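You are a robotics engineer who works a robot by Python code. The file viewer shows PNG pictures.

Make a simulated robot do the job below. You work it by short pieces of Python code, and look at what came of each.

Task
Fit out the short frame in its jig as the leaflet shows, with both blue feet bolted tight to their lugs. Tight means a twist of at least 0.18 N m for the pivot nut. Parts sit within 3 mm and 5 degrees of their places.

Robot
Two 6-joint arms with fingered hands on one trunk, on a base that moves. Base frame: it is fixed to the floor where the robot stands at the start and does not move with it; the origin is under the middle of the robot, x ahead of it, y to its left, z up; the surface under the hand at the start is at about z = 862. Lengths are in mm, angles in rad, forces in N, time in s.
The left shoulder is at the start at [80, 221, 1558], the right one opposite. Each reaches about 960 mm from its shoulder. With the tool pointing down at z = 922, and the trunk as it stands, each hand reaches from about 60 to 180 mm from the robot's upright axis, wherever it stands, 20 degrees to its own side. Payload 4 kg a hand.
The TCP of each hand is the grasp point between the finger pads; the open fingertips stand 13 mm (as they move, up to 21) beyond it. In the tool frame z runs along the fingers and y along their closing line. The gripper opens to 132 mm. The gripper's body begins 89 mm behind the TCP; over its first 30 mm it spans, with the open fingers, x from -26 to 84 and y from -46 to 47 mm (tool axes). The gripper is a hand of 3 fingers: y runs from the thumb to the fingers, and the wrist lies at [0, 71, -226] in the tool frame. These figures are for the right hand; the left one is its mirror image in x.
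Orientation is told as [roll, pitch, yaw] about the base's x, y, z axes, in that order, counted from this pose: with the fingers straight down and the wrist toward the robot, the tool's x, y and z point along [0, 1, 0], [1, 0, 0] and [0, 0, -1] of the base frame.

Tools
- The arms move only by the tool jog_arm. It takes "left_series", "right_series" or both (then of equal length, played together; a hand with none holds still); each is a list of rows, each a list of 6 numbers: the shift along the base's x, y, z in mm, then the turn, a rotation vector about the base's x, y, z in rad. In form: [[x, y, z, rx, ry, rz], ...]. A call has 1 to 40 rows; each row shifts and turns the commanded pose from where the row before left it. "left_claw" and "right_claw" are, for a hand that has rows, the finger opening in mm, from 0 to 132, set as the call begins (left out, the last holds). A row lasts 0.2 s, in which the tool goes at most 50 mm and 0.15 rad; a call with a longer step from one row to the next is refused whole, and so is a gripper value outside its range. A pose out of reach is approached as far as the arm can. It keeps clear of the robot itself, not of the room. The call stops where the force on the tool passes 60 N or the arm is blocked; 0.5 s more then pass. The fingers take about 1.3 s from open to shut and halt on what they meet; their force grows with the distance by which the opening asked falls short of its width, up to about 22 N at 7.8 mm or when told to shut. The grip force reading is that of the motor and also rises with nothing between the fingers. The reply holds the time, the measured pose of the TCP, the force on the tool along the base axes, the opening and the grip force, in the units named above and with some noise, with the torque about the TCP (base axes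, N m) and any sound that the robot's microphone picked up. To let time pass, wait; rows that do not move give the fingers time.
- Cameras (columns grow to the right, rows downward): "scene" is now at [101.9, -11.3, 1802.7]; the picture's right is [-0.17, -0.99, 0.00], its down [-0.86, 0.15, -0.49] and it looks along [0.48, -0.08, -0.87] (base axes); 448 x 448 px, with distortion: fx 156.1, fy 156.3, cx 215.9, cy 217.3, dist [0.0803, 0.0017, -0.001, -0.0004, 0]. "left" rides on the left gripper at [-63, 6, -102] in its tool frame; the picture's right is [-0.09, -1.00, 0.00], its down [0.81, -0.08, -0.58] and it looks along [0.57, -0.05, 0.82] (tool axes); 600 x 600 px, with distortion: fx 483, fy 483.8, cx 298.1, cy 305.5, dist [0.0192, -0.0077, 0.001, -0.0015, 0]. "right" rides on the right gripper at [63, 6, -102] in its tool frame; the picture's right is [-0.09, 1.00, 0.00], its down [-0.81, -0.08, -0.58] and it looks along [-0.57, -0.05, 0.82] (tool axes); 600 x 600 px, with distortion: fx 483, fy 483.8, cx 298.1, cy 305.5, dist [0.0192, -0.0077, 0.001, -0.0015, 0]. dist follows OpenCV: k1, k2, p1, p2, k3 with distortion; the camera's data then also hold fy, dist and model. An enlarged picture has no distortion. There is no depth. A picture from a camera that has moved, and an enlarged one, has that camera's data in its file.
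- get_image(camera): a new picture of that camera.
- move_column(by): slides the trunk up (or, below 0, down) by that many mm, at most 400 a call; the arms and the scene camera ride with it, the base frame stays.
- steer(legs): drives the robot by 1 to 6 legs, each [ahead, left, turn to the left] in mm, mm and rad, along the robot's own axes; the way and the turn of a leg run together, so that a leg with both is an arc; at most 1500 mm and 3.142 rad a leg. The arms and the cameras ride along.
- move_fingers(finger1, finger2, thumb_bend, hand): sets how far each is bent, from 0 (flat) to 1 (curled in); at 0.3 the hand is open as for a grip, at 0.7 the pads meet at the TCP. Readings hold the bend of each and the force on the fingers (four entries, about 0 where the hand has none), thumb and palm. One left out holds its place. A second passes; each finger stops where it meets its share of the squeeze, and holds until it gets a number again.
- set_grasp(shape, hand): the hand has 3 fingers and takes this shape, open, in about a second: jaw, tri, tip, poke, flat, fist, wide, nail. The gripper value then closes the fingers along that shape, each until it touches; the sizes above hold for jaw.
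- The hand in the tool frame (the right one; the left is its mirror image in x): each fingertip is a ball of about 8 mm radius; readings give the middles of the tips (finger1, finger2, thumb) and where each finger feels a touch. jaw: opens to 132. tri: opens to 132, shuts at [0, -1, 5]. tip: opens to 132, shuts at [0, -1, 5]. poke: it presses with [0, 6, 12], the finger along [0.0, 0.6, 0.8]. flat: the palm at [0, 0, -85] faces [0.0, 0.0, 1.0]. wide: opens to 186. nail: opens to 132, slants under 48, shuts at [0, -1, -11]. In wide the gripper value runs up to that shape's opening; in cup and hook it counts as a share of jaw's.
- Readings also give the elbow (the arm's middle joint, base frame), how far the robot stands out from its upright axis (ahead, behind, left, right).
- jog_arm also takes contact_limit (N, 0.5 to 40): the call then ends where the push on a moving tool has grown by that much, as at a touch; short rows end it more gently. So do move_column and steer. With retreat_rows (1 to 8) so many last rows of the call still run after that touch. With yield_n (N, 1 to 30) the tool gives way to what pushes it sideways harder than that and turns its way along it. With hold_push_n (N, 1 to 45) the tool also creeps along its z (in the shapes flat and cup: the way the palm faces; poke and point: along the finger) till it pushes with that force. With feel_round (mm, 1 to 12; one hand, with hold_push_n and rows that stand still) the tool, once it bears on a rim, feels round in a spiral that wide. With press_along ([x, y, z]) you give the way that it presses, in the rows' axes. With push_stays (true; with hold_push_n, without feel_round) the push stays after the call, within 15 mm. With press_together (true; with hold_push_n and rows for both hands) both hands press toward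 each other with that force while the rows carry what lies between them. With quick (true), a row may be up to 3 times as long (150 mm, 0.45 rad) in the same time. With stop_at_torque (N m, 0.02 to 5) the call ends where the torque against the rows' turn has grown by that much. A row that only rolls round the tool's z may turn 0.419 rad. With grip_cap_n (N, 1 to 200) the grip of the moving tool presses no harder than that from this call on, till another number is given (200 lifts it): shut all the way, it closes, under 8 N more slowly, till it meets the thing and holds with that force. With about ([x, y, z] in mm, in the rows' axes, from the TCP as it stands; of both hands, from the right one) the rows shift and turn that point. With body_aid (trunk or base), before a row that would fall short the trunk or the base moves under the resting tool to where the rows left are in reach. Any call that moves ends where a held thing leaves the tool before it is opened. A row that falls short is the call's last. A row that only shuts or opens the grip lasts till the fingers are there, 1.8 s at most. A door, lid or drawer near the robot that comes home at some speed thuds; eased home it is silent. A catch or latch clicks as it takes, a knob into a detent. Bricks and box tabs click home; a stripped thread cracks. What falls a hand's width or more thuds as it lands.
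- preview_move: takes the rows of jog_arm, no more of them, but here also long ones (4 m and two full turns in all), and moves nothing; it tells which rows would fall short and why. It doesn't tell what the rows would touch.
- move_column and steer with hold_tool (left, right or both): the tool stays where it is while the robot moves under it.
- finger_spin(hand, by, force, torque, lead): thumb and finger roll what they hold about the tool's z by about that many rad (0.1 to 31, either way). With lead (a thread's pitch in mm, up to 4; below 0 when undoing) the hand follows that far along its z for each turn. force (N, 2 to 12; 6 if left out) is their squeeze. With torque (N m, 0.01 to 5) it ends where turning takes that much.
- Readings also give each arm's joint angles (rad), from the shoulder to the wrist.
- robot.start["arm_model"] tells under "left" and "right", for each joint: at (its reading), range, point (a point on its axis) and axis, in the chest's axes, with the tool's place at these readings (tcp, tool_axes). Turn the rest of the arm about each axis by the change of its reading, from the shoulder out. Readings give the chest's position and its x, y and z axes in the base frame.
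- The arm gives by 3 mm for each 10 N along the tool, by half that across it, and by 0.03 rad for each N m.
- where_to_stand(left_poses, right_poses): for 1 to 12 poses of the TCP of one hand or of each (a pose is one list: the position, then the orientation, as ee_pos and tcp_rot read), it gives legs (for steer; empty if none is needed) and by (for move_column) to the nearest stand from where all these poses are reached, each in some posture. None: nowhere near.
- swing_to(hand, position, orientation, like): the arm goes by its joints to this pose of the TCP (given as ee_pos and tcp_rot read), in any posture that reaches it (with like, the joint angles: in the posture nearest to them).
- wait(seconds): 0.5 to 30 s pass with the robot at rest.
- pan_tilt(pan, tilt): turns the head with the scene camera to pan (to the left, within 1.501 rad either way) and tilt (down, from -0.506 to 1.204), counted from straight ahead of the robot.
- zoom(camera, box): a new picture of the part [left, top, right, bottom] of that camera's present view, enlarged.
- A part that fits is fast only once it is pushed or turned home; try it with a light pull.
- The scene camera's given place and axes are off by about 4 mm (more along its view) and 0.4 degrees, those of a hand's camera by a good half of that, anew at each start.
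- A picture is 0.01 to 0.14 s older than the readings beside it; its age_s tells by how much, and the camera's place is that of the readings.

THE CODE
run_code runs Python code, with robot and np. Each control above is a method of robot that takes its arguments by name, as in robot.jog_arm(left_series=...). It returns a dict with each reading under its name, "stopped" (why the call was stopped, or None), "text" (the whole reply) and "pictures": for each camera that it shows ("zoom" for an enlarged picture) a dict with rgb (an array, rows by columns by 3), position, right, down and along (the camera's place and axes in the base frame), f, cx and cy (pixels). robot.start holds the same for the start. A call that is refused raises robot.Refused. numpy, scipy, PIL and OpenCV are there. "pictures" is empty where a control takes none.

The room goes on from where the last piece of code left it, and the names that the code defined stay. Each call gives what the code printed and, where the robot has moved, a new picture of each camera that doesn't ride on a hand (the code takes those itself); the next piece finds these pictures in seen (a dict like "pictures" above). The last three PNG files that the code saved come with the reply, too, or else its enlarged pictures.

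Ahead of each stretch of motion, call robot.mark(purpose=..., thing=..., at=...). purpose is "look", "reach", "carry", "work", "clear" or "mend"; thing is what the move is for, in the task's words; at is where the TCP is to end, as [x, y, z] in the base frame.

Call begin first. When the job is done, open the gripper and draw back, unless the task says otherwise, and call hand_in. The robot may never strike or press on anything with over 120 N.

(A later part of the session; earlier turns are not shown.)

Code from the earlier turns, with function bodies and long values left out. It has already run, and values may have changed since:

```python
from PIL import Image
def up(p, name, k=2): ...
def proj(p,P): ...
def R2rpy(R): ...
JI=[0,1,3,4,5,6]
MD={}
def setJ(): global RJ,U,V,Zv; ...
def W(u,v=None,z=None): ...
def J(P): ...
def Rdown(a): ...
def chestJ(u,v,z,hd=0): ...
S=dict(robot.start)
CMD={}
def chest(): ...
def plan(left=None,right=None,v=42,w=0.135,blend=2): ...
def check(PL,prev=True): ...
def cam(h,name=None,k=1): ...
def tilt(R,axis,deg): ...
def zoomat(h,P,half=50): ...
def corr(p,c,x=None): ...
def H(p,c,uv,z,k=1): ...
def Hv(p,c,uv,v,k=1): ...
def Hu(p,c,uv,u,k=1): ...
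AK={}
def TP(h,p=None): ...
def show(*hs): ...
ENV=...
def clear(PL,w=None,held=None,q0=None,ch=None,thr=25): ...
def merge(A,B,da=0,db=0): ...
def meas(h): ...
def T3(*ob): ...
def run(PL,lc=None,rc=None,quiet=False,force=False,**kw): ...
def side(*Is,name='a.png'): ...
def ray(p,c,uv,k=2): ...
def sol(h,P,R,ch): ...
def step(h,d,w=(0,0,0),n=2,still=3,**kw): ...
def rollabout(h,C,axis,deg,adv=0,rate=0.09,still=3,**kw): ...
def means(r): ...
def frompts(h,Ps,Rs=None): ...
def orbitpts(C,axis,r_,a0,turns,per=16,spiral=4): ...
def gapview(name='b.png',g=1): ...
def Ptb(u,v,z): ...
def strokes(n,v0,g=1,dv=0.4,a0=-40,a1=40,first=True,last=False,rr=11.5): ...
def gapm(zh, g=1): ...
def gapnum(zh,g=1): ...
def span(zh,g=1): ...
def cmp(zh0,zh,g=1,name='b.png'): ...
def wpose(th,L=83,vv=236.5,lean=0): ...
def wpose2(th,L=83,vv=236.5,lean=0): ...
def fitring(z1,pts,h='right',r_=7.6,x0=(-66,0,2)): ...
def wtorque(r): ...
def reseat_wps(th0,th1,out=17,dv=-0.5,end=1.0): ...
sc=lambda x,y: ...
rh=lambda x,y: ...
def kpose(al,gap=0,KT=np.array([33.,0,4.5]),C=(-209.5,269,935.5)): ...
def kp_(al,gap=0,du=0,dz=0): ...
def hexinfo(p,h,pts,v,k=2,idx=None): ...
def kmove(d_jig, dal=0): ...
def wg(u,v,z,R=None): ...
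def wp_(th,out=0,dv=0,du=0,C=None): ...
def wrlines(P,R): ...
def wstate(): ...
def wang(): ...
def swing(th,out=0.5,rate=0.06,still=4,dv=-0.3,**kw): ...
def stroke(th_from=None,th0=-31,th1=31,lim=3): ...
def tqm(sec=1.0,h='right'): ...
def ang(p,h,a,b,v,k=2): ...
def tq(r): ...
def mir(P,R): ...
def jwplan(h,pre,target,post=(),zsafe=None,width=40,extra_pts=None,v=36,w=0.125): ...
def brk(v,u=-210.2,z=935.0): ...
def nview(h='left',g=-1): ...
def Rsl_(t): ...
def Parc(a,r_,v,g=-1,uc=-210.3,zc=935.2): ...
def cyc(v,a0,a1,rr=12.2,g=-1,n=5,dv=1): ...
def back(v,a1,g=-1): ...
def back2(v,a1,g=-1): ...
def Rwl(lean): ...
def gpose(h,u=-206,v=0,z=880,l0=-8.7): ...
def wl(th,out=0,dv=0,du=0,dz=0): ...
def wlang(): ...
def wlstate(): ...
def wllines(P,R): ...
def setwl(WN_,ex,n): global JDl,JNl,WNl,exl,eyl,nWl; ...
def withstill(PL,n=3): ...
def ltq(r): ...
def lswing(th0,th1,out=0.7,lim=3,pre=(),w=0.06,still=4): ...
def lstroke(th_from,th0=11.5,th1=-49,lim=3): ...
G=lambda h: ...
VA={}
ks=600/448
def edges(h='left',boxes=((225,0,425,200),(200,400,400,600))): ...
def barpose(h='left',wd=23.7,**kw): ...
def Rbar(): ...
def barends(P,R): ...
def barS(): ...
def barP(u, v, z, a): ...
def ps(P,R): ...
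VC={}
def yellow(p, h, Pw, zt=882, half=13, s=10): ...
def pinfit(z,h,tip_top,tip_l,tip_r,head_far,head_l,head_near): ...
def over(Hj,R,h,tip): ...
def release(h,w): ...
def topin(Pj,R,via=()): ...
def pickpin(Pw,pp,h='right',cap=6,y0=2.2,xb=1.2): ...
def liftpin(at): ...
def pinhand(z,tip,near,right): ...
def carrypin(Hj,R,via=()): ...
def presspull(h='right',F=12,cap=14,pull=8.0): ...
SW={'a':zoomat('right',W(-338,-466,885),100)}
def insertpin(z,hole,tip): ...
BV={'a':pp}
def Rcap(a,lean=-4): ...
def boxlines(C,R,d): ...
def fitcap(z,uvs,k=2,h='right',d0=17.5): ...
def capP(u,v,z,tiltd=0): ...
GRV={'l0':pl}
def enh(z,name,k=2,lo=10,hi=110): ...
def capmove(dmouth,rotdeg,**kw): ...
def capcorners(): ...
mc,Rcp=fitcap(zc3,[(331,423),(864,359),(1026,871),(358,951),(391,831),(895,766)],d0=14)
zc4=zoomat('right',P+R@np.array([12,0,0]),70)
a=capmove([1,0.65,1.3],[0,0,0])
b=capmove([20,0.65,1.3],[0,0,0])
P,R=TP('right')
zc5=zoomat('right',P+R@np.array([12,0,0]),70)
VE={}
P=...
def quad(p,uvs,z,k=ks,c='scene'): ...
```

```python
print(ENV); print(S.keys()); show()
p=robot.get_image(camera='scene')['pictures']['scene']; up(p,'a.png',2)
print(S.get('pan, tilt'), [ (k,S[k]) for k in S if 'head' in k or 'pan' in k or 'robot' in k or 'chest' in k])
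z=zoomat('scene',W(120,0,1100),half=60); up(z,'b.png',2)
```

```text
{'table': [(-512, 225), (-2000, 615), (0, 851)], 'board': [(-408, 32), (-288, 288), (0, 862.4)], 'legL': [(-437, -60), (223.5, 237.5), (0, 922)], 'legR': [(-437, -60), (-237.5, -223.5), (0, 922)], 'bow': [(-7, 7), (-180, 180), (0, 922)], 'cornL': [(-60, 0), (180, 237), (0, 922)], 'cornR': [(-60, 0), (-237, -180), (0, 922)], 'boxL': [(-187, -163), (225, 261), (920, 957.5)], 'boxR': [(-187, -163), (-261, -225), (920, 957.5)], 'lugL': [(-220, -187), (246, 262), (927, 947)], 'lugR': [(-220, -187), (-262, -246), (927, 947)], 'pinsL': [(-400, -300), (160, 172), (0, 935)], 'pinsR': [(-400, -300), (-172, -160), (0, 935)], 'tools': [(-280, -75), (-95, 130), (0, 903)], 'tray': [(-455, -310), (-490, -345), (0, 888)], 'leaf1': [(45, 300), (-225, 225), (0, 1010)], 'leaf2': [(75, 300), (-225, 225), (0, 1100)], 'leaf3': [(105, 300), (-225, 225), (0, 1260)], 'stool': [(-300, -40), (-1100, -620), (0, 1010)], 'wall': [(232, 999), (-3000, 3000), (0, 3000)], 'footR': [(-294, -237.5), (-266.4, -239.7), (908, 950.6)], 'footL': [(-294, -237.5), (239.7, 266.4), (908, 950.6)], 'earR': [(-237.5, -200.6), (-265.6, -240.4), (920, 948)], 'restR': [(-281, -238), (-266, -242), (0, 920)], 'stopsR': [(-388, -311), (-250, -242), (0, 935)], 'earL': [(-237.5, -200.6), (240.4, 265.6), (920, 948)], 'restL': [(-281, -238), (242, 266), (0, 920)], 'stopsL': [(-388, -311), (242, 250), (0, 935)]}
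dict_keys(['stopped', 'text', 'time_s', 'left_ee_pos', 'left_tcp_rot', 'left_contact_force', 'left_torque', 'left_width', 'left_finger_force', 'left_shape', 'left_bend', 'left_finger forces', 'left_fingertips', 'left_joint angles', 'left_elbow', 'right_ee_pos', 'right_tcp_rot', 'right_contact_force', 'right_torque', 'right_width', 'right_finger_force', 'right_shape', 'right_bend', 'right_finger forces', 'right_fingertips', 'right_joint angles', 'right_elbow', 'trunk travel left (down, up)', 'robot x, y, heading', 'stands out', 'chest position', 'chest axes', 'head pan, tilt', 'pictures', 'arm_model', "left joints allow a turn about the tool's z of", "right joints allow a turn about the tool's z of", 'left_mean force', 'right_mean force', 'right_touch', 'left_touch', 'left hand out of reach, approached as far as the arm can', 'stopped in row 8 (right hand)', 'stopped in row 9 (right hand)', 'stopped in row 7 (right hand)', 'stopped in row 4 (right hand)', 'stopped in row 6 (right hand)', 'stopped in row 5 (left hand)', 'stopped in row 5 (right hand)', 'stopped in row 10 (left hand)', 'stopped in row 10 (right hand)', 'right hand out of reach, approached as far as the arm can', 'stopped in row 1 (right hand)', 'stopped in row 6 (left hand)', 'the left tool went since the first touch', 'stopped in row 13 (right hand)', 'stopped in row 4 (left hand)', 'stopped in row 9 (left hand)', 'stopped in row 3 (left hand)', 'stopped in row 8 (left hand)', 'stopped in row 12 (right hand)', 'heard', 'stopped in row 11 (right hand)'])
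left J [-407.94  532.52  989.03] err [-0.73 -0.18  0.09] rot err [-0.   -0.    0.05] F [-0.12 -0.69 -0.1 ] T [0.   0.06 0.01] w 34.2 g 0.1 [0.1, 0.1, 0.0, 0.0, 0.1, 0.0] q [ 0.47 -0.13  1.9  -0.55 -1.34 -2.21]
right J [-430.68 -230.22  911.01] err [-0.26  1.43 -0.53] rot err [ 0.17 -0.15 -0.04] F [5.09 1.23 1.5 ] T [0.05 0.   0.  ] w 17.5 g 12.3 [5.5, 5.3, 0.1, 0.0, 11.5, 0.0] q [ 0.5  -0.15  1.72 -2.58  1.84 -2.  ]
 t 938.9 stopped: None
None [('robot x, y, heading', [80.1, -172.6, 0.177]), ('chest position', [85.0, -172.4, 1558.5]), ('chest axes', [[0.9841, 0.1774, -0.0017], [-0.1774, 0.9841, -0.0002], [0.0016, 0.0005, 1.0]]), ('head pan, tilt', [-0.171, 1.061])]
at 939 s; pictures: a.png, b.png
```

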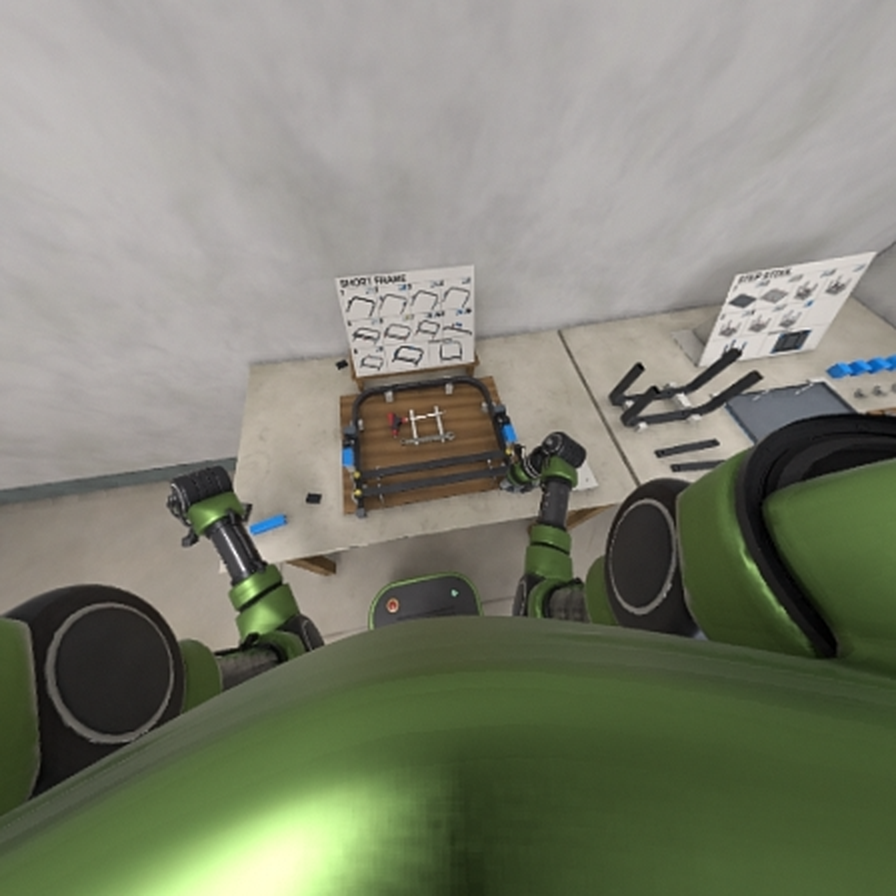

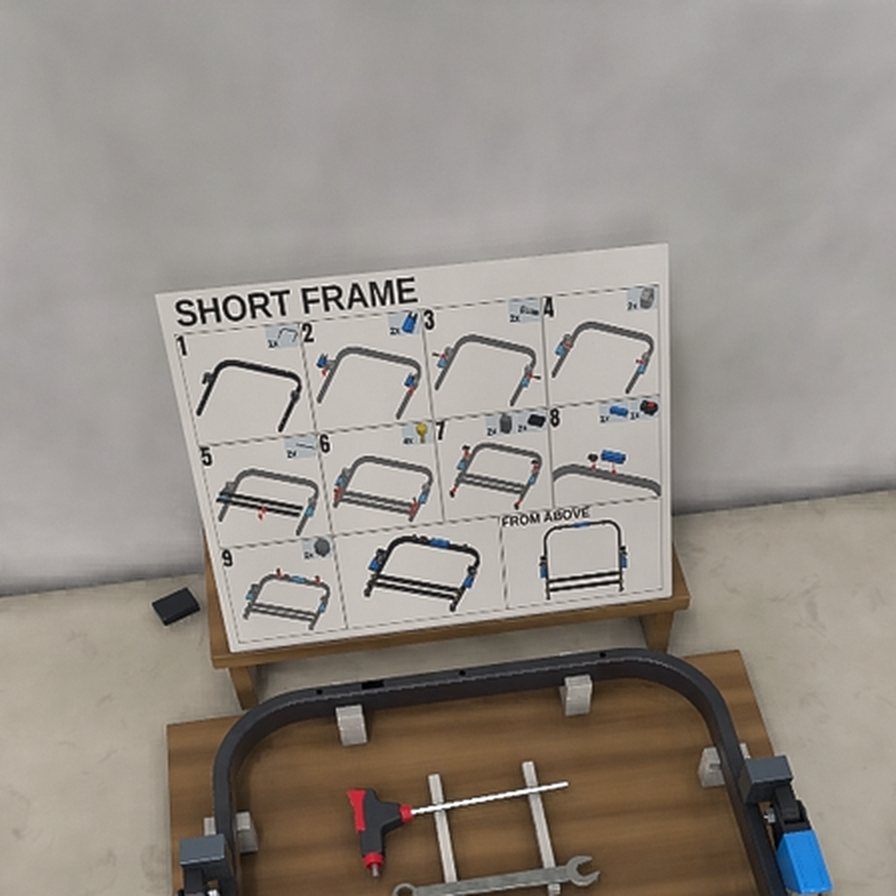

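```python
z0=z
p=robot.get_image(camera='scene')['pictures']['scene']
uv=proj(p,W(120,0,1100)); print(uv)
u0,v0=int(round(uv[0]-60)),int(round(uv[1]-60)); s=120/896
def zb(x0,y0,x1,y1):
    return robot.zoom(camera='scene',box=[u0+x0*s,v0+y0*s,u0+x1*s,v0+y1*s])['pictures']['zoom']
a=zb(420,390,680,650); up(a,'a.png',2)
b=zb(210,480,510,780); up(b,'b.png',2)
print(VE.keys(), {k:type(v) for k,v in VE.items()})
print(VA.keys(),VC.keys())
```

```text
[206.74 158.89]
dict_keys(['bcapN', 'bcapF', 'grip', 'boxR', 'boxL']) {'bcapN': <class 'dict'>, 'bcapF': <class 'dict'>, 'grip': <class 'dict'>, 'boxR': <class 'dict'>, 'boxL': <class 'dict'>}
dict_keys(['legR', 'legL', 'tray', 'caps', 'endR', 'endL', 'bowL', 'bowC', 'bowR', 'boxR']) dict_keys(['legR', 'legL', 'tray', 'caps', 'endR', 'endL', 'bcapN', 'bcapF', 'grip', 'boxR', 'boxL', 'bowL', 'bowC'])
at 939 s; pictures: a.png, b.png
```

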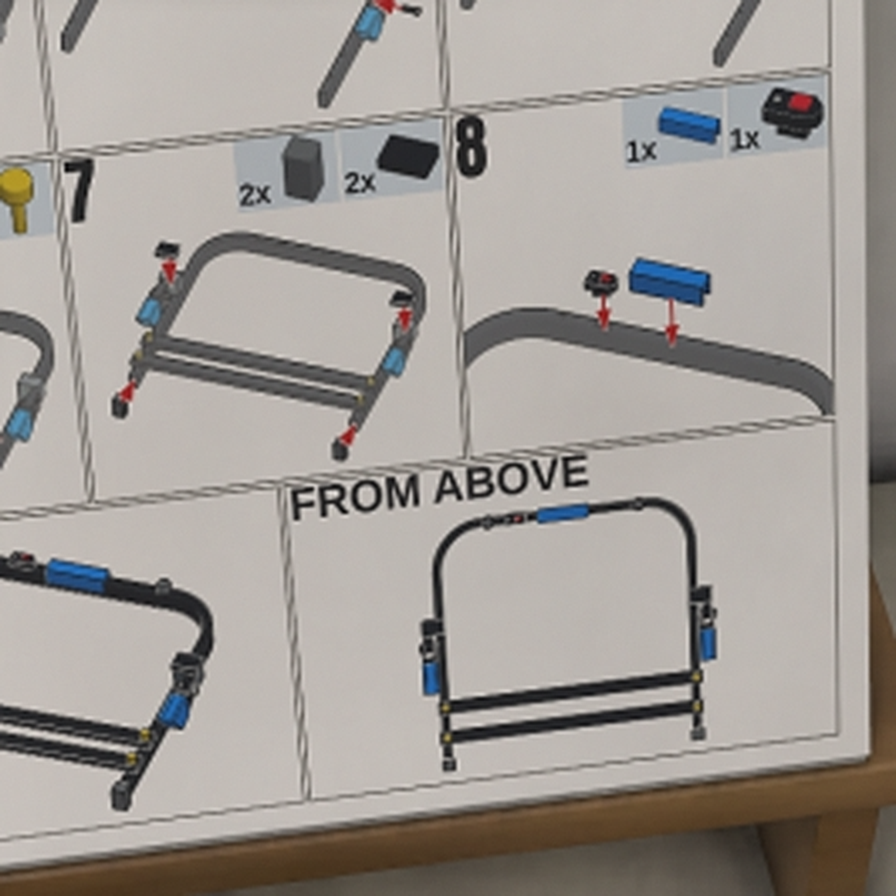

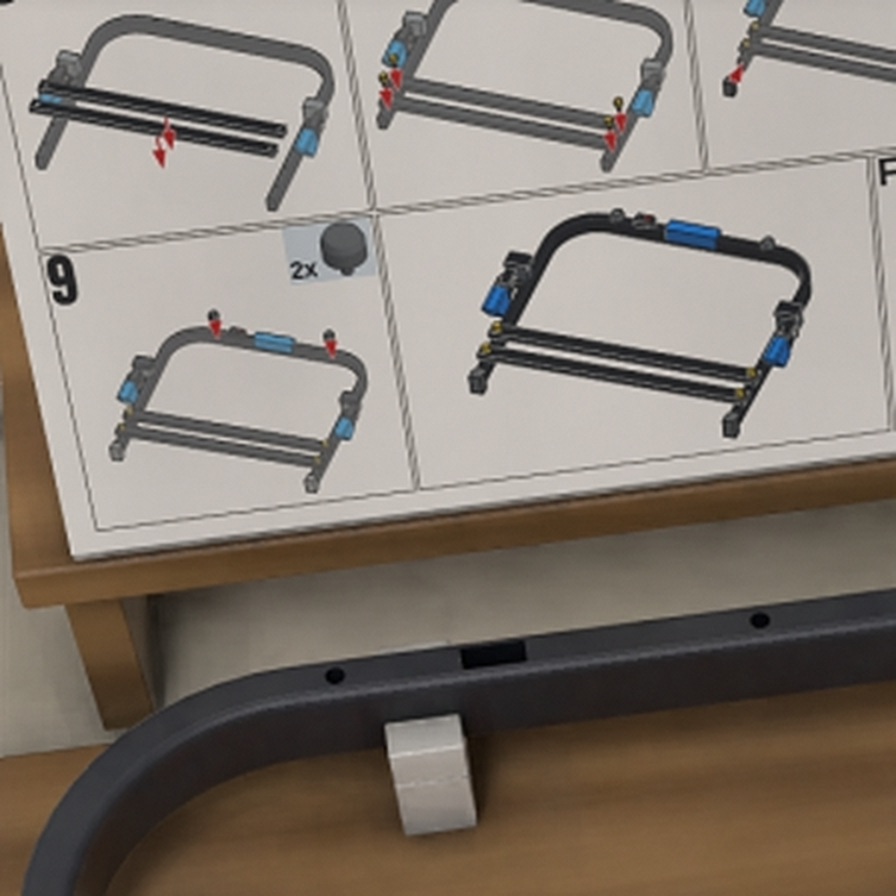

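```python
side(VE['bcapN']['rgb'],VE['bcapF']['rgb'],name='a.png') if False else None
def sideP(ps,name,sz=600,gam=1.0):
    Is=[Image.fromarray((255*(p['rgb']/255.)**gam).astype('uint8')).resize((sz,sz),Image.LANCZOS) for p in ps]
    O_=Image.new('RGB',(sz*len(Is),sz))
    for i,I in enumerate(Is): O_.paste(I,(i*sz,0))
    O_.save(name)
sideP([VE['bcapN'],VE['bcapF']],'a.png',gam=0.6)
sideP([VE['boxL'],VE['boxR']],'b.png',gam=0.7)
zl=zoomat('left',W(-400,498,865),half=150); zl2=cam('left')
sideP([VE['grip'],zl2],'c.png')
```

```text
at 939 s; pictures: a.png, b.png, c.png
```

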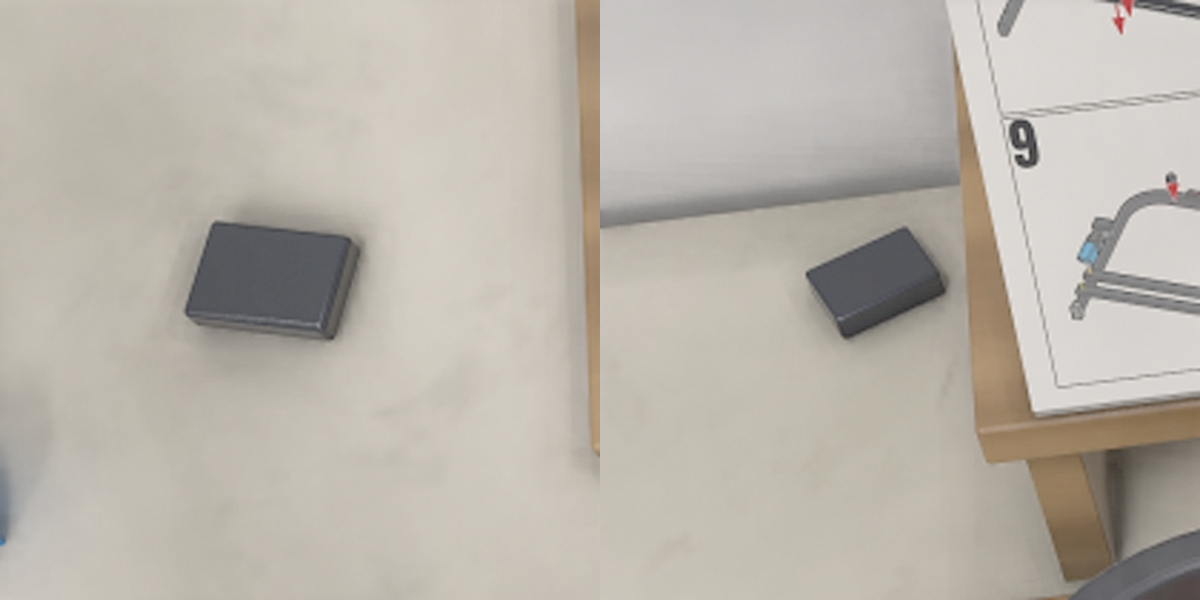

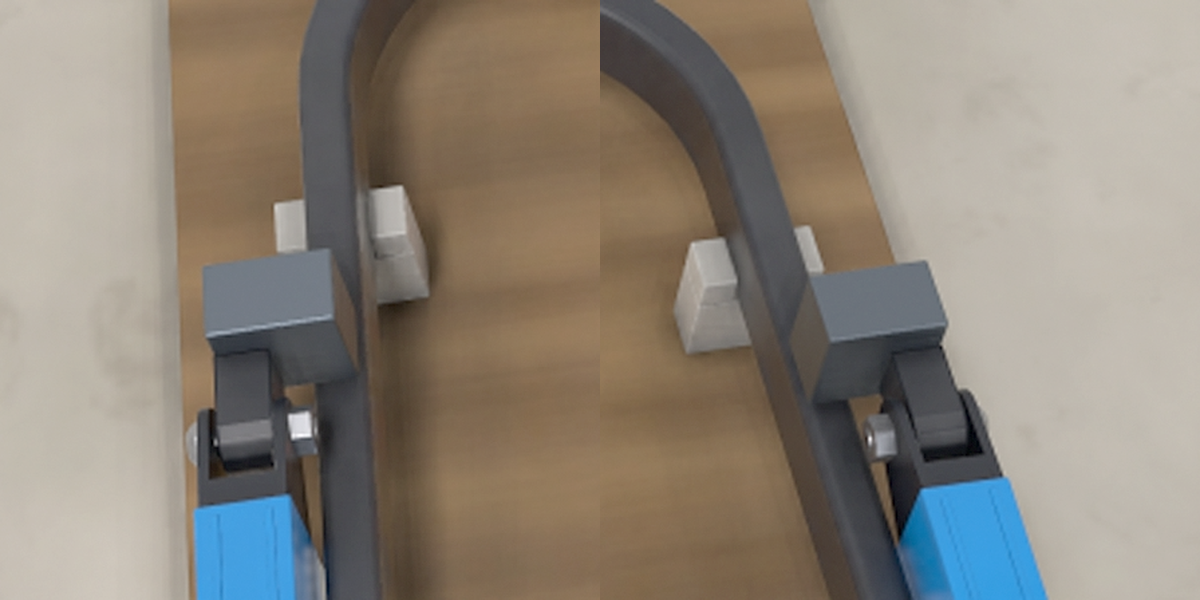

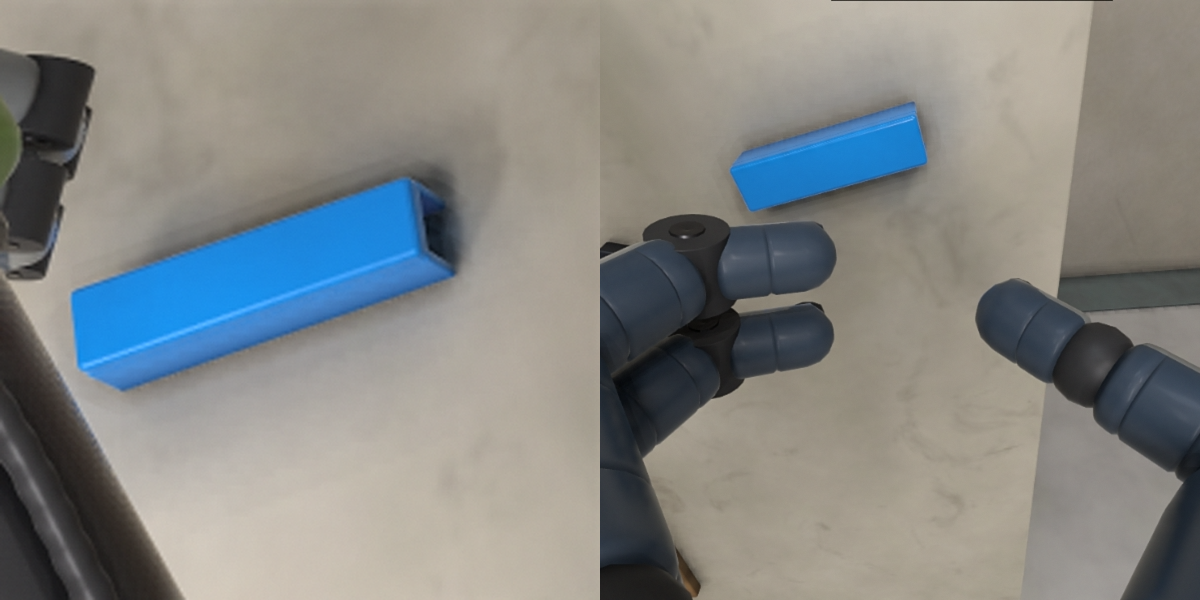

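```python
side(SW['a'],SW['b'],name='a.png'); side(BV['a'],BV['b'],name='b.png')
print(S['left_fingertips'],S['right_fingertips'],S['trunk travel left (down, up)'],S['stands out'])
```

```text
[[-11.7, 24.9, -11.5], [11.8, 24.5, -11.3], [0.2, -26.1, -12.0]] [[12.1, 17.5, 5.1], [-12.6, 16.9, 4.7], [0.5, -18.0, 4.3]] [-812.0, 28.0] [455.0, 290.0, 521.0, 439.0]
at 939 s; pictures: a.png, b.png
```

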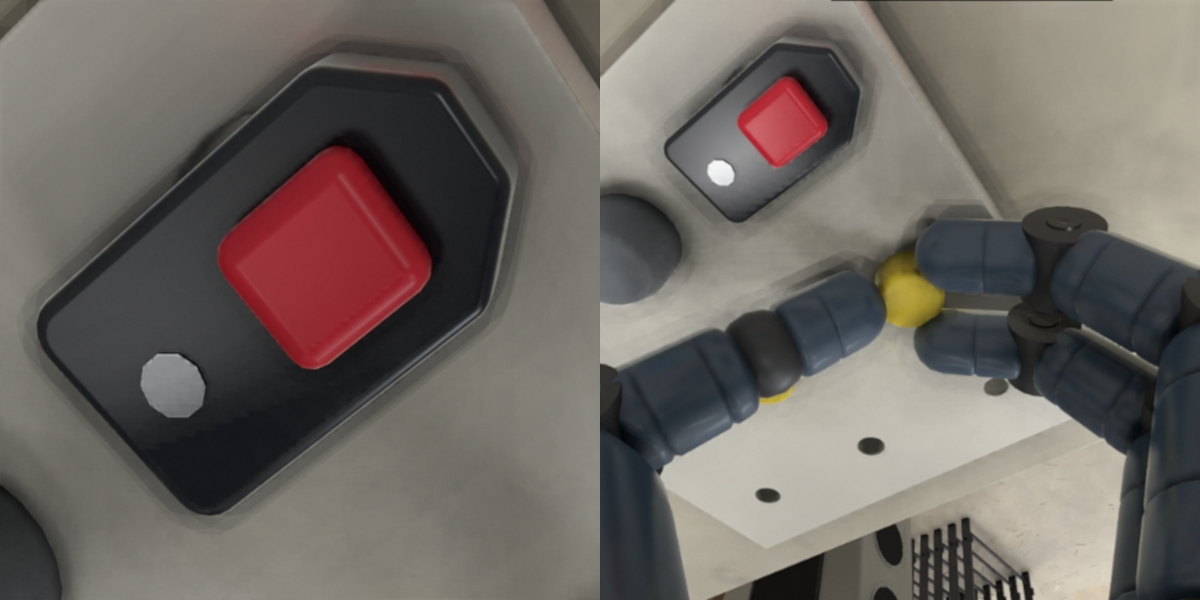

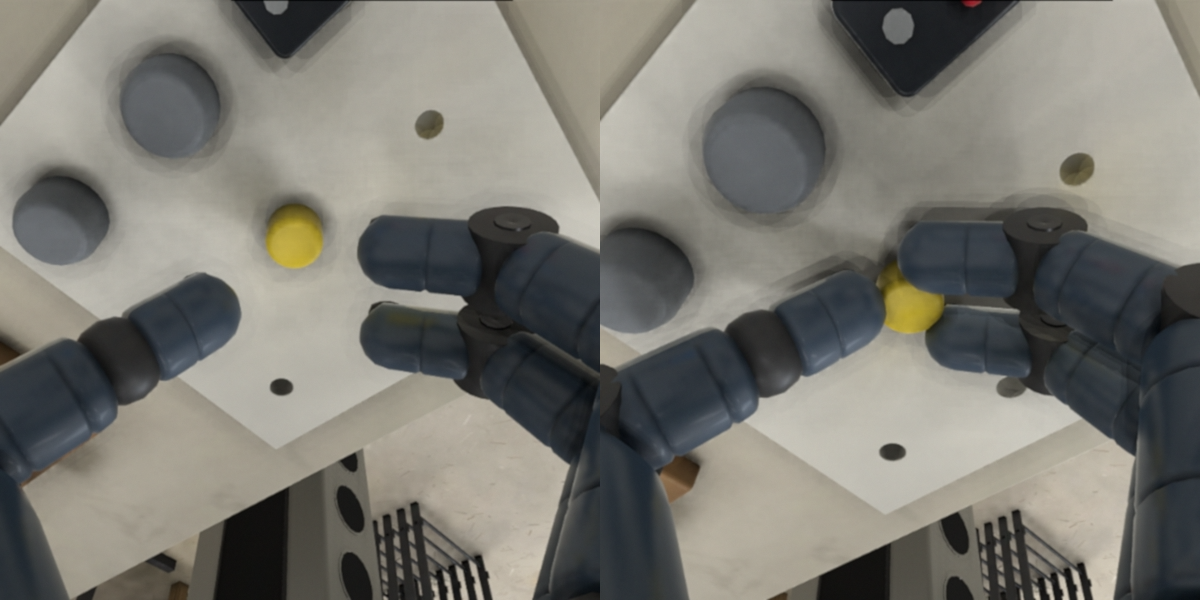

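```python
print(MD['left']['rng'][JI], MD['right']['rng'][JI])
print(AK['left']['sh'],AK['right']['sh'],AK['left']['wt'])
def best(h,P,R,ch):
    return [s for s in sol(h,P,R,ch) if abs(s[0])<1.87]
posesL={'capN165':(W(-341.5,376.8,852),Rdown(164.7)),'capN-15':(W(-341.5,376.8,852),Rdown(-15.3)),
 'boxL180':(W(-175.4,242.3,950),Rdown(180)),'boxL0':(W(-175.4,242.3,950),Rdown(0)),
 'boxR180':(W(-175.4,-243,950),Rdown(180)),'boxR0':(W(-175.4,-243,950),Rdown(0)),
 'capF':(W(185,275,862),Rdown(203)),'capF2':(W(120,330,852),Rdown(195)),
 'grip191':(W(-400,498.5,866),Rdown(190.9)),'grip11':(W(-400,498.5,866),Rdown(10.9)),'bowC':(W(-2,0,915),Rdown(180))}
for ch,nm in((chest(),'now'),(chestJ(-555,90,1400),'B1400')):
    print('---',nm)
    for k,(P,R) in posesL.items(): print(k,best('left',P,R,ch))
```

```text
[[-1.87  1.87]
 [-1.15  2.16]
 [ 0.03  2.57]
 [-2.86  2.86]
 [-2.01  2.01]
 [-3.    3.  ]] [[-1.87  1.87]
 [-1.15  2.16]
 [ 0.03  2.57]
 [-2.86  2.86]
 [-2.01  2.01]
 [-3.    3.  ]]
[ 74.4 220.8   0.4] [  74.4 -220.8    0.4] [   0.07   70.64 -225.62]
--- now
capN165 [[0.26, -0.12, 1.49, -2.67, 0.8, -0.76, 'm0.19'], [0.26, -0.12, 1.49, 0.47, -0.8, 2.38, 'm0.62']]
capN-15 [[0.1, 0.25, 1.05, -0.26, -1.95, -0.39, 'm0.05']]
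boxL180 [[-0.14, 0.27, 1.31, -0.12, -0.9, -2.96, 'm0.04']]
boxL0 []
boxR180 []
boxR0 []
capF []
capF2 []
grip191 [[0.6, -0.17, 1.58, -2.77, 0.79, -0.59, 'm0.09'], [0.6, -0.17, 1.58, 0.37, -0.79, 2.55, 'm0.45']]
grip11 []
bowC []
--- B1400
capN165 [[0.87, -0.77, 2.37, -2.5, 1.33, -1.21, 'm0.19'], [0.87, -0.77, 2.37, 0.65, -1.33, 1.93, 'm0.19']]
capN-15 []
boxL180 [[-0.28, -0.28, 2.4, -0.18, -1.44, -2.9, 'm0.10']]
boxL0 []
boxR180 [[-1.17, 0.66, 1.16, 2.51, 1.52, 1.11, 'm0.36'], [-1.17, 0.66, 1.16, -0.63, -1.52, -2.04, 'm0.49']]
boxR0 [[-0.97, 0.95, 0.62, -2.53, 1.94, -2.05, 'm0.07'], [-0.97, 0.95, 0.62, 0.61, -1.94, 1.09, 'm0.07']]
capF [[-0.11, 0.67, 0.89, 2.75, 0.96, 0.63, 'm0.11'], [-0.11, 0.67, 0.89, -0.39, -0.96, -2.51, 'm0.49']]
capF2 [[0.0, 0.42, 1.27, -0.2, -1.02, -2.84, 'm0.16']]
grip191 [[1.51, -0.57, 2.33, -2.47, 1.56, -1.25, 'm0.24'], [1.51, -0.57, 2.33, 0.67, -1.56, 1.89, 'm0.24']]
grip11 []
bowC [[-0.65, 0.38, 1.51, 2.73, 1.33, 0.63, 'm0.13'], [-0.65, 0.38, 1.51, -0.41, -1.33, -2.51, 'm0.49']]
at 939 s; pictures: none, as the robot has not moved
```

```python
p=cam('right'); side(p,cam('left'),name='a.png')
pics=[(k,v) for k,v in globals().items() if isinstance(v,dict) and 'rgb' in v and 'along' in v]
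print(len(pics))
# pictures that look back at the robot
L=[]
for k,v in pics:
    al=np.array(v['along'])@RJ
    if al[0]<-0.5 and v['f']<600: L.append((k,al.round(2),J(v['position']).round(0)))
print(L)
print(robot.where_to_stand(left_poses=[list(map(float,W(185,275,862)))+list(map(float,R2rpy(Rdown(203))))]))
```

```text
119
[('p', array([-0.56, -0.01, -0.83]), array([-369., -228., 1014.])), ('pc', array([-0.57, -0.  , -0.82]), array([-202.,  -41., 1023.])), ('pc2', array([-0.56, -0.12, -0.82]), array([-203.,   58.,  990.]))]
{'stopped': None, 'text': 'legs: [[300.0, 0.0, 0.0]]\nby: -300.0', 'legs': [[300.0, 0.0, 0.0]], 'by': -300.0, 'pictures': {}}
at 939 s; pictures: scene, a.png
```

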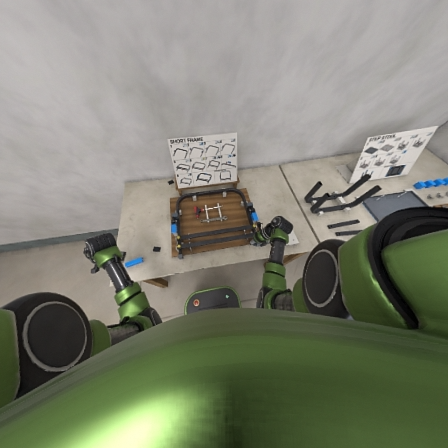

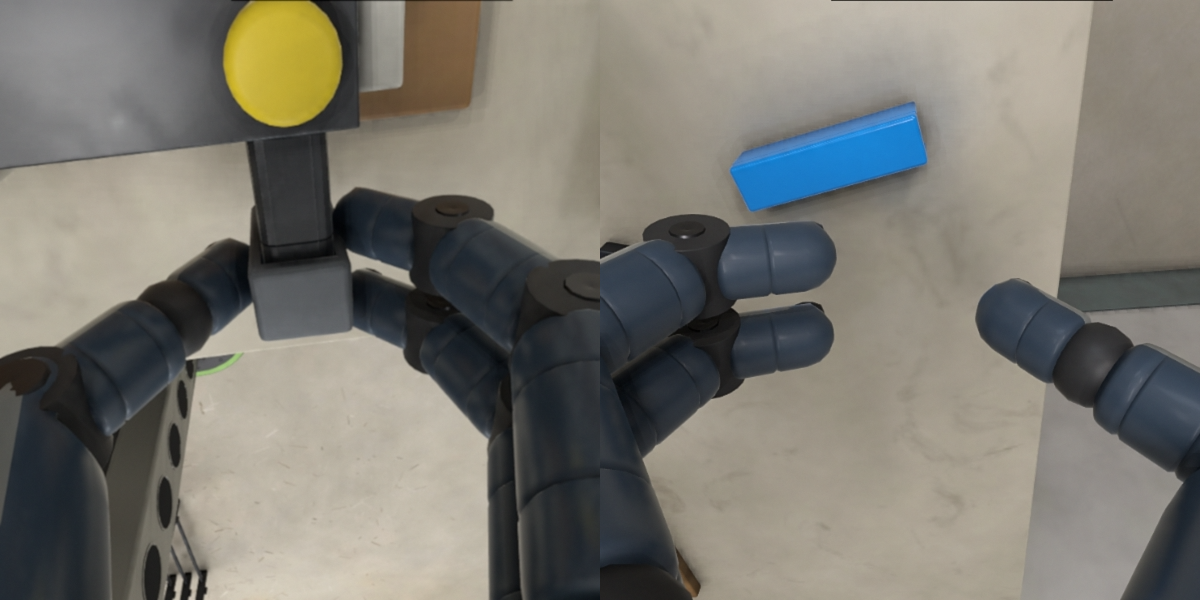

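```python
q=corr(p,'right'); print(J(q['position']))
for uv in ((196,365),(183,470),(170,580),(135,540),(160,410)):
    d=ray(q,uv); d=np.array(d[1] if isinstance(d,tuple) else d)@RJ; c=J(q['position'])
    print(uv,d.round(3),'bearing %.1f'%np.degrees(np.arctan2(d[1],d[0])),[ (vv,(c+d*(vv-c[1])/d[1]).round(0)) for vv in (-60,0,30)])
zz=robot.zoom(camera='right',box=[60,340,320,600])['pictures']['zoom']; up(zz,'a.png',1)
LF0={'bl':zoomat('scene',W(80,230,900),half=19),'tl':zoomat('scene',W(150,220,1240),half=19),'br':zoomat('scene',W(60,-220,910),half=19),'floor':zoomat('scene',W(230,1000,30),half=50)}
side(LF0['bl'],LF0['tl'],name='b.png'); side(LF0['br'],LF0['floor'],name='c.png'); print(LF0['bl']['rgb'].shape,ks)
```

```text
[-369.83 -228.3  1012.36]
(196, 365) [-0.63  0.21 -0.75] bearing 161.8 [(-60, array([-880.,  -60.,  400.])), (0, array([-1063.,     0.,   182.])), (30, array([-1154.,    30.,    73.]))]
(183, 470) [-0.76  0.24 -0.6 ] bearing 162.1 [(-60, array([-891.,  -60.,  596.])), (0, array([-1077.,     0.,   447.])), (30, array([-1170.,    30.,   373.]))]
(170, 580) [-0.85  0.27 -0.45] bearing 162.4 [(-60, array([-902.,  -60.,  730.])), (0, array([-1091.,     0.,   629.])), (30, array([-1186.,    30.,   579.]))]
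(135, 540) [-0.8   0.33 -0.5 ] bearing 157.8 [(-60, array([-782.,  -60.,  753.])), (0, array([-929.,    0.,  661.])), (30, array([-1003.,    30.,   615.]))]
(160, 410) [-0.67  0.28 -0.69] bearing 157.4 [(-60, array([-774.,  -60.,  600.])), (0, array([-919.,    0.,  453.])), (30, array([-991.,   30.,  380.]))]
(448, 448, 3) 1.3392857142857142
at 939 s; pictures: a.png, b.png, c.png
```

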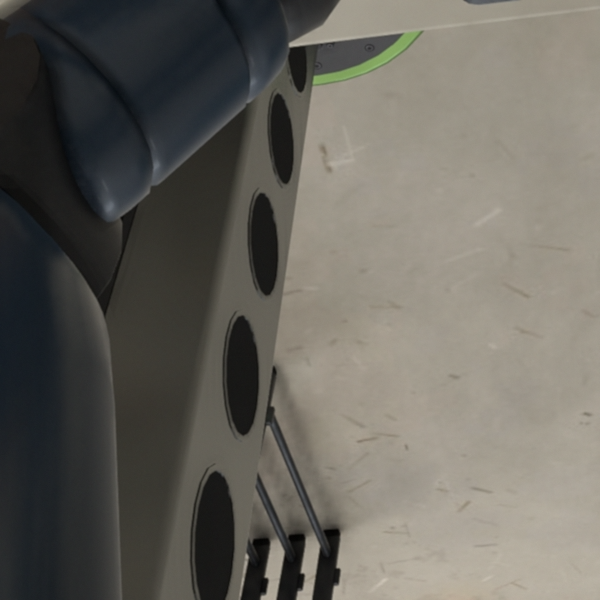

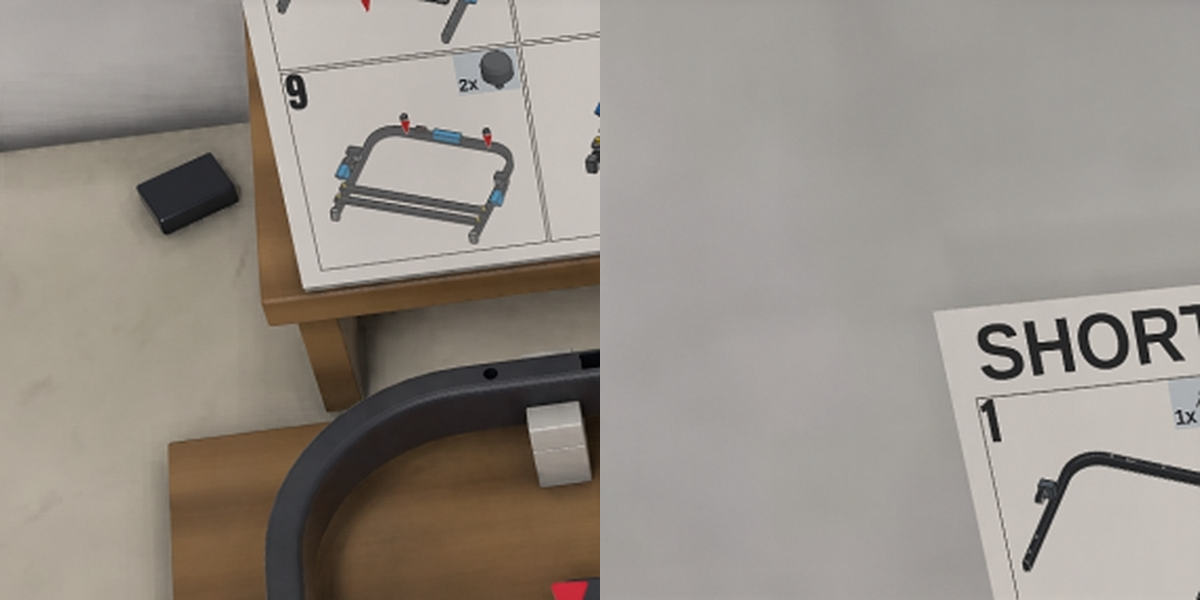

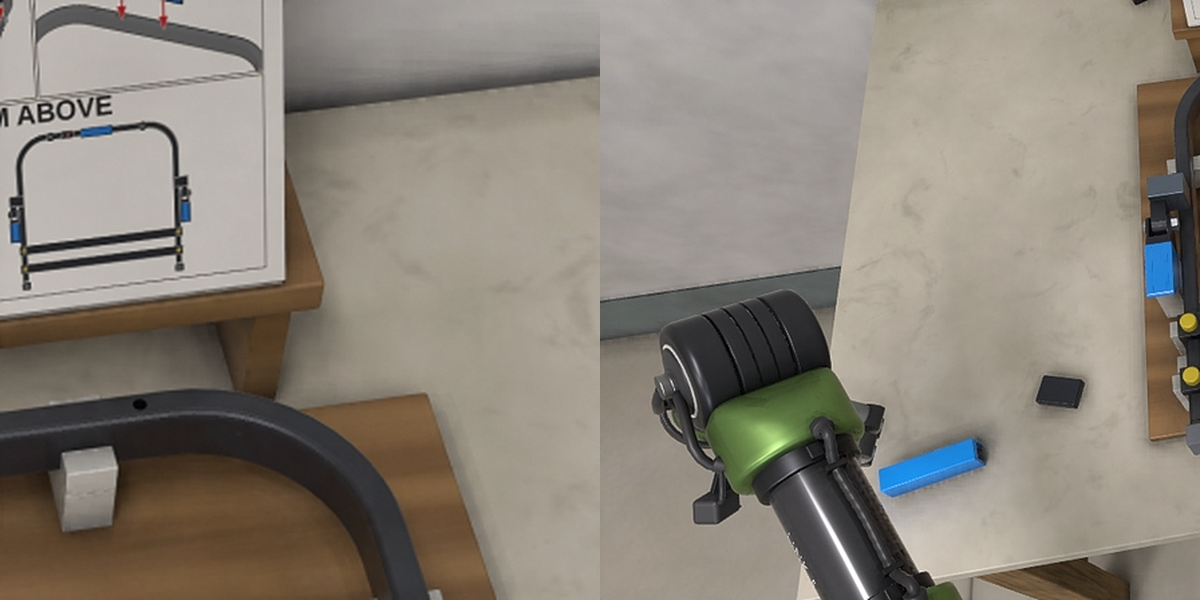

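```python
b=LF0['bl']; 
print('leg foot',H(b,'scene',(328,412),850,ks),H(b,'scene',(362,407),850,ks))
f=H(b,'scene',(328,412),850,ks)
for du in (0,-8,-15):
    print(du,'leg top',Hu(b,'scene',(300,322),f[0],ks),'shelf corner top',Hu(b,'scene',(262,303),f[0]+du,ks),'bot',Hu(b,'scene',(270,325),f[0]+du,ks))
b2=LF0['br']; f2=H(b2,'scene',(276,396),850,ks); print('leg R',f2,[Hu(b2,'scene',(324,283),f[0]+du,ks) for du in (0,-8,-15)])
print('table back',H(b,'scene',(0,152),850,ks),H(b,'scene',(245,123),850,ks),H(b2,'scene',(290,112),850,ks),H(b2,'scene',(598,77),850,ks))
fl=LF0['floor']; print('baseboard bottom',H(fl,'scene',(0,342),0,ks),H(fl,'scene',(60,332),0,ks),H(fl,'scene',(232,306),0,ks))
pl=cam('left'); print('LH baseboard',H(pl,'left',(462,311),0),H(pl,'left',(598,305),0),'table edge',H(pl,'left',(490,0),850),H(pl,'left',(425,590),850))
for zt in (920,930,940): print(zt,'leaf BL',H(b,'scene',(302,289),zt,ks),'BR',H(b2,'scene',(286,279),zt,ks))
for vv in (215,220,225): print('leaf TL',Hv(LF0['tl'],'scene',(333,311),vv,ks))
```

```text
leg foot [ 43.81 215.54 850.  ] [ 44.14 199.55 850.  ]
0 leg top [ 43.81 215.28 917.01] shelf corner top [ 43.81 228.78 933.  ] bot [ 43.81 228.51 917.56]
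-8 leg top [ 43.81 215.28 917.01] shelf corner top [ 35.81 227.15 942.4 ] bot [ 35.81 226.89 927.12]
-15 leg top [ 43.81 215.28 917.01] shelf corner top [ 28.81 225.73 950.63] bot [ 28.81 225.47 935.49]
leg R [  49.28 -220.15  850.  ] [array([  43.81, -230.79,  934.94]), array([  35.81, -227.46,  944.32]), array([  28.81, -224.55,  952.53])]
table back [232.5 368.3 850. ] [232.27 246.24 850.  ] [ 234.47 -271.64  850.  ] [ 233.15 -440.31  850.  ]
baseboard bottom [ 234.38 1547.82    0.  ] [ 236.98 1435.43    0.  ] [ 238.54 1104.97    0.  ]
LH baseboard [352.6 920.1   0. ] [ 362.08 1288.98    0.  ] table edge [-454.77  614.96  850.  ] [ 67.43 621.68 850.  ]
920 leaf BL [ 60.03 212.92 920.  ] BR [  61.82 -219.08  920.  ]
930 leaf BL [ 51.45 211.39 930.  ] BR [  53.23 -215.72  930.  ]
940 leaf BL [ 42.88 209.86 940.  ] BR [  44.64 -212.36  940.  ]
leaf TL [ 231.46  215.   1175.39]
leaf TL [ 265.33  220.   1152.47]
leaf TL [ 299.19  225.   1129.55]
at 939 s; pictures: none, as the robot has not moved
```

```python
print('LH baseboard',H(pl,'left',(462,277),0),H(pl,'left',(598,268),0))
for vv in (209,211,213): 
    t=Hv(LF0['tl'],'scene',(333,311),vv,ks); print('leaf TL',t,np.linalg.norm(t-np.array([48,211,934])))
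for k in('leaf1','leaf2','leaf3'): ENV.pop(k)
ENV['shelf']=[(42,240),(-231,231),(850,936)]
for i,z_ in enumerate(range(936,1236,25)): ENV['lf%d'%i]=[(44+0.5*(z_-936),240),(-216,216),(z_,z_+25)]
ENV['wall']=[(236,999),(-3000,3000),(0,3000)]
ENV['bars']=[(-392,-307),(-240,240),(900,941)]
posesL={'capN-105':(W(-341.5,376.8,852),Rdown(-105.3)),'boxL-90':(W(-175.4,242.3,950),Rdown(-90)),'capN-15':(W(-341.5,376.8,852),Rdown(-15.3)),'boxL180':(W(-175.4,242.3,950),Rdown(180))}
for k,(P,R) in posesL.items(): print(k,best('left',P,R,chest()))
def leanF(R,deg): return tilt(R,V,-deg)   # top toward the robot
print((leanF(Rdown(180),20)[:,2]@RJ))
posesL={'boxR180':(W(-175.4,-243,950),Rdown(180)),'boxR-90':(W(-175.4,-243,950),Rdown(-90)),
 'drag':(W(185,275,870),leanF(Rdown(203),30)),'capF2':(W(120,330,852),Rdown(203)),'capF3':(W(120,330,852),Rdown(-67)),
 'grip191':(W(-400,498.5,866),Rdown(190.9)),'grip11':(W(-400,498.5,866),Rdown(10.9)),'bowC':(W(-2,0,915),Rdown(180))}
posesR={'sw180':(W(-338,-466,885),Rdown(180)),'sw0':(W(-338,-466,885),Rdown(0)),'slot180':(W(-2,83,935),Rdown(180)),'slot0':(W(-2,83,935),Rdown(0)),
 'b-90':(W(-338,-400,885),Rdown(-90)),'b-135':(W(-338,-400,885),Rdown(-135)),'hL-90':(W(-2,134,935),Rdown(-90)),'hR-90':(W(-2,-135,935),Rdown(-90)),'hL90':(W(-2,134,935),Rdown(135)),'hR90':(W(-2,-135,935),Rdown(135))}
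for ch,nm in((chestJ(-540,50,1520),'B'),):
    print('---',nm)
    for k,(P,R) in posesL.items(): print(k,best('left',P,R,ch))
    for k,(P,R) in posesR.items(): print(k,best('right',P,R,ch))
```

```text
LH baseboard [239.86 907.86   0.  ] [ 240.98 1257.07    0.  ]
leaf TL [ 190.82  209.   1202.89] 304.4761329567088
leaf TL [ 204.37  211.   1193.72] 303.1636786982549
leaf TL [ 217.92  213.   1184.56] 302.7438058264944
capN-105 [[-0.01, -0.01, 1.38, 2.43, 1.25, 1.5, 'm0.43'], [-0.01, -0.01, 1.38, -0.71, -1.25, -1.64, 'm0.76']]
boxL-90 [[-0.25, 0.55, 0.88, 2.47, 1.62, 1.85, 'm0.38'], [-0.25, 0.55, 0.88, -0.67, -1.62, -1.29, 'm0.38']]
capN-15 [[0.1, 0.25, 1.05, -0.26, -1.95, -0.39, 'm0.05']]
boxL180 [[-0.14, 0.27, 1.31, -0.12, -0.9, -2.96, 'm0.04']]
[ 0.34  0.   -0.94]
--- B
boxR180 [[-1.17, 0.51, 1.06, 2.49, 1.32, 1.25, 'm0.38'], [-1.17, 0.51, 1.06, -0.66, -1.32, -1.89, 'm0.69']]
boxR-90 []
drag [[-0.05, 0.38, 0.84, 1.71, 0.3, 1.76, 'm0.81'], [-0.05, 0.38, 0.84, -1.43, -0.3, -1.39, 'm0.81']]
capF2 [[0.06, 0.46, 0.85, 2.79, 0.68, 0.54, 'm0.07'], [0.06, 0.46, 0.85, -0.35, -0.68, -2.6, 'm0.40']]
capF3 []
grip191 [[1.59, -0.43, 1.9, -2.44, 1.38, -1.5, 'm0.28'], [1.59, -0.43, 1.9, 0.7, -1.38, 1.64, 'm0.28']]
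grip11 [[1.06, -0.27, 1.78, 2.58, 1.95, 2.18, 'm0.06'], [1.06, -0.27, 1.78, -0.56, -1.95, -0.96, 'm0.06']]
bowC [[-0.6, 0.26, 1.34, 2.7, 1.04, 0.72, 'm0.16'], [-0.6, 0.26, 1.34, -0.44, -1.04, -2.42, 'm0.58']]
sw180 [[1.38, -0.22, 1.79, -2.45, 1.46, -1.42, 'm0.41'], [1.38, -0.22, 1.79, 0.69, -1.45, 1.72, 'm0.49']]
sw0 [[0.98, -0.07, 1.65, 2.53, 1.95, 2.04, 'm0.06'], [0.98, -0.07, 1.65, -0.61, -1.95, -1.1, 'm0.06']]
slot180 [[-0.57, 0.23, 1.44, 2.74, 1.09, 0.65, 'm0.12'], [-0.57, 0.23, 1.44, -0.4, -1.09, -2.49, 'm0.51']]
slot0 []
b-90 []
b-135 [[1.3, -0.24, 1.82, -2.51, 1.9, -1.98, 'm0.11'], [1.3, -0.24, 1.82, 0.63, -1.9, 1.17, 'm0.11']]
hL-90 [[-0.47, 0.38, 1.22, -2.5, 1.3, -1.18, 'm0.36'], [-0.47, 0.38, 1.22, 0.64, -1.3, 1.96, 'm0.70']]
hR-90 [[0.07, 0.22, 1.45, -2.44, 1.7, -1.56, 'm0.31'], [0.07, 0.22, 1.45, 0.7, -1.7, 1.58, 'm0.31']]
hL90 [[-0.71, 0.47, 1.09, 2.44, 1.51, 1.52, 'm0.42'], [-0.71, 0.47, 1.09, -0.7, -1.51, -1.62, 'm0.50']]
hR90 [[-0.2, 0.11, 1.6, 2.55, 1.32, 1.02, 'm0.31'], [-0.2, 0.11, 1.6, -0.59, -1.32, -2.12, 'm0.68']]
at 939 s; pictures: none, as the robot has not moved
```

```python
robot.mark(purpose='clear',thing='right grey end cap',at=[float(x) for x in W(-575,-420,1010)])
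release('right',38)
Pc,Rc=CMD['right']; j=J(Pc)
PR=plan(right=[(W(j[0]-2,j[1],945),Rcap(-95)),(W(-450,-250,985),Rdown(-115)),(W(-575,-420,1010),Rdown(180))],v=40,w=0.13)
PLl=plan(left=[(W(-345,378,925),Rdown(-105.3))],v=30)
PL=merge(PR,PLl,db=3); check(PL); clear(PL,w={'right':38,'left':48})
```

```text
right 15 rows; end q [ 1.32 -0.21  2.04 -2.47  1.61 -1.22] min margin 0.14@2 max err 0.000 dq 0.10
left 15 rows; end q [-0.   -0.06  1.64 -0.68 -1.41 -1.78] min margin 0.59@10 max err 0.000 dq 0.08
every row is in reach
left fingertips at the last pose, as now bent (base frame): [[464.0, 167.0, 936.0], [488.0, 164.0, 936.0], [480.0, 216.0, 937.0]]
right fingertips at the last pose, as now bent (base frame): [[364.0, -652.0, 1005.0], [360.0, -628.0, 1005.0], [416.0, -630.0, 1006.0]]
left near: {}
right near: {'legR': (9, 1), 'pinsR': (22, 0), 'stopsR': (22, 0), 'bars': (23, 0)}
arm-arm min 272 at row 11 of 15
at 941 s; pictures: scene
```

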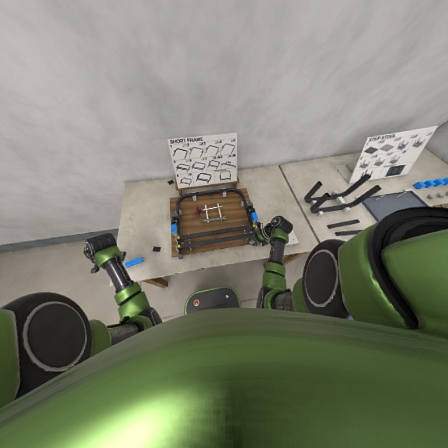

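```python
robot.mark(purpose='reach',thing='near black cap (left hand); right hand draws back',at=[float(x) for x in W(-345,378,925)])
r=run(PL,lc=48)
pl=cam('left'); zN=zoomat('left',W(-341.5,376.8,858),half=110); side(pl,zN,name='a.png'); pr=cam('right'); up(pr,'b.png',1)
print(S['left_fingertips'])
```

```text
right J [-576.51 -420.7  1010.44] err [-1.51 -0.7   0.44] rot err [ 0.16 -0.03  0.3 ] F [ 0.06 -0.82  0.3 ] T [-0.    0.05  0.02] w 37.0 g 0.0 [0.1, 0.0, 0.0, 0.0, 0.0, 0.0] q [ 1.34 -0.21  2.05 -2.46  1.63 -1.23]
left J [-344.73  377.4   924.15] err [ 0.27 -0.6  -0.85] rot err [ 0.23 -0.27  0.3 ] F [ 0.19  1.08 -0.1 ] T [-0.01  0.    0.03] w 47.9 g 0.0 [0.0, 0.0, 0.0, 0.1, 0.1, 0.1] q [-0.01 -0.07  1.66 -0.68 -1.42 -1.78]
 t 944.5 stopped: None
[[-12.3, 31.7, -10.7], [12.2, 32.3, -11.0], [0.4, -32.7, -11.8]]
at 944 s; pictures: scene, a.png, b.png
```

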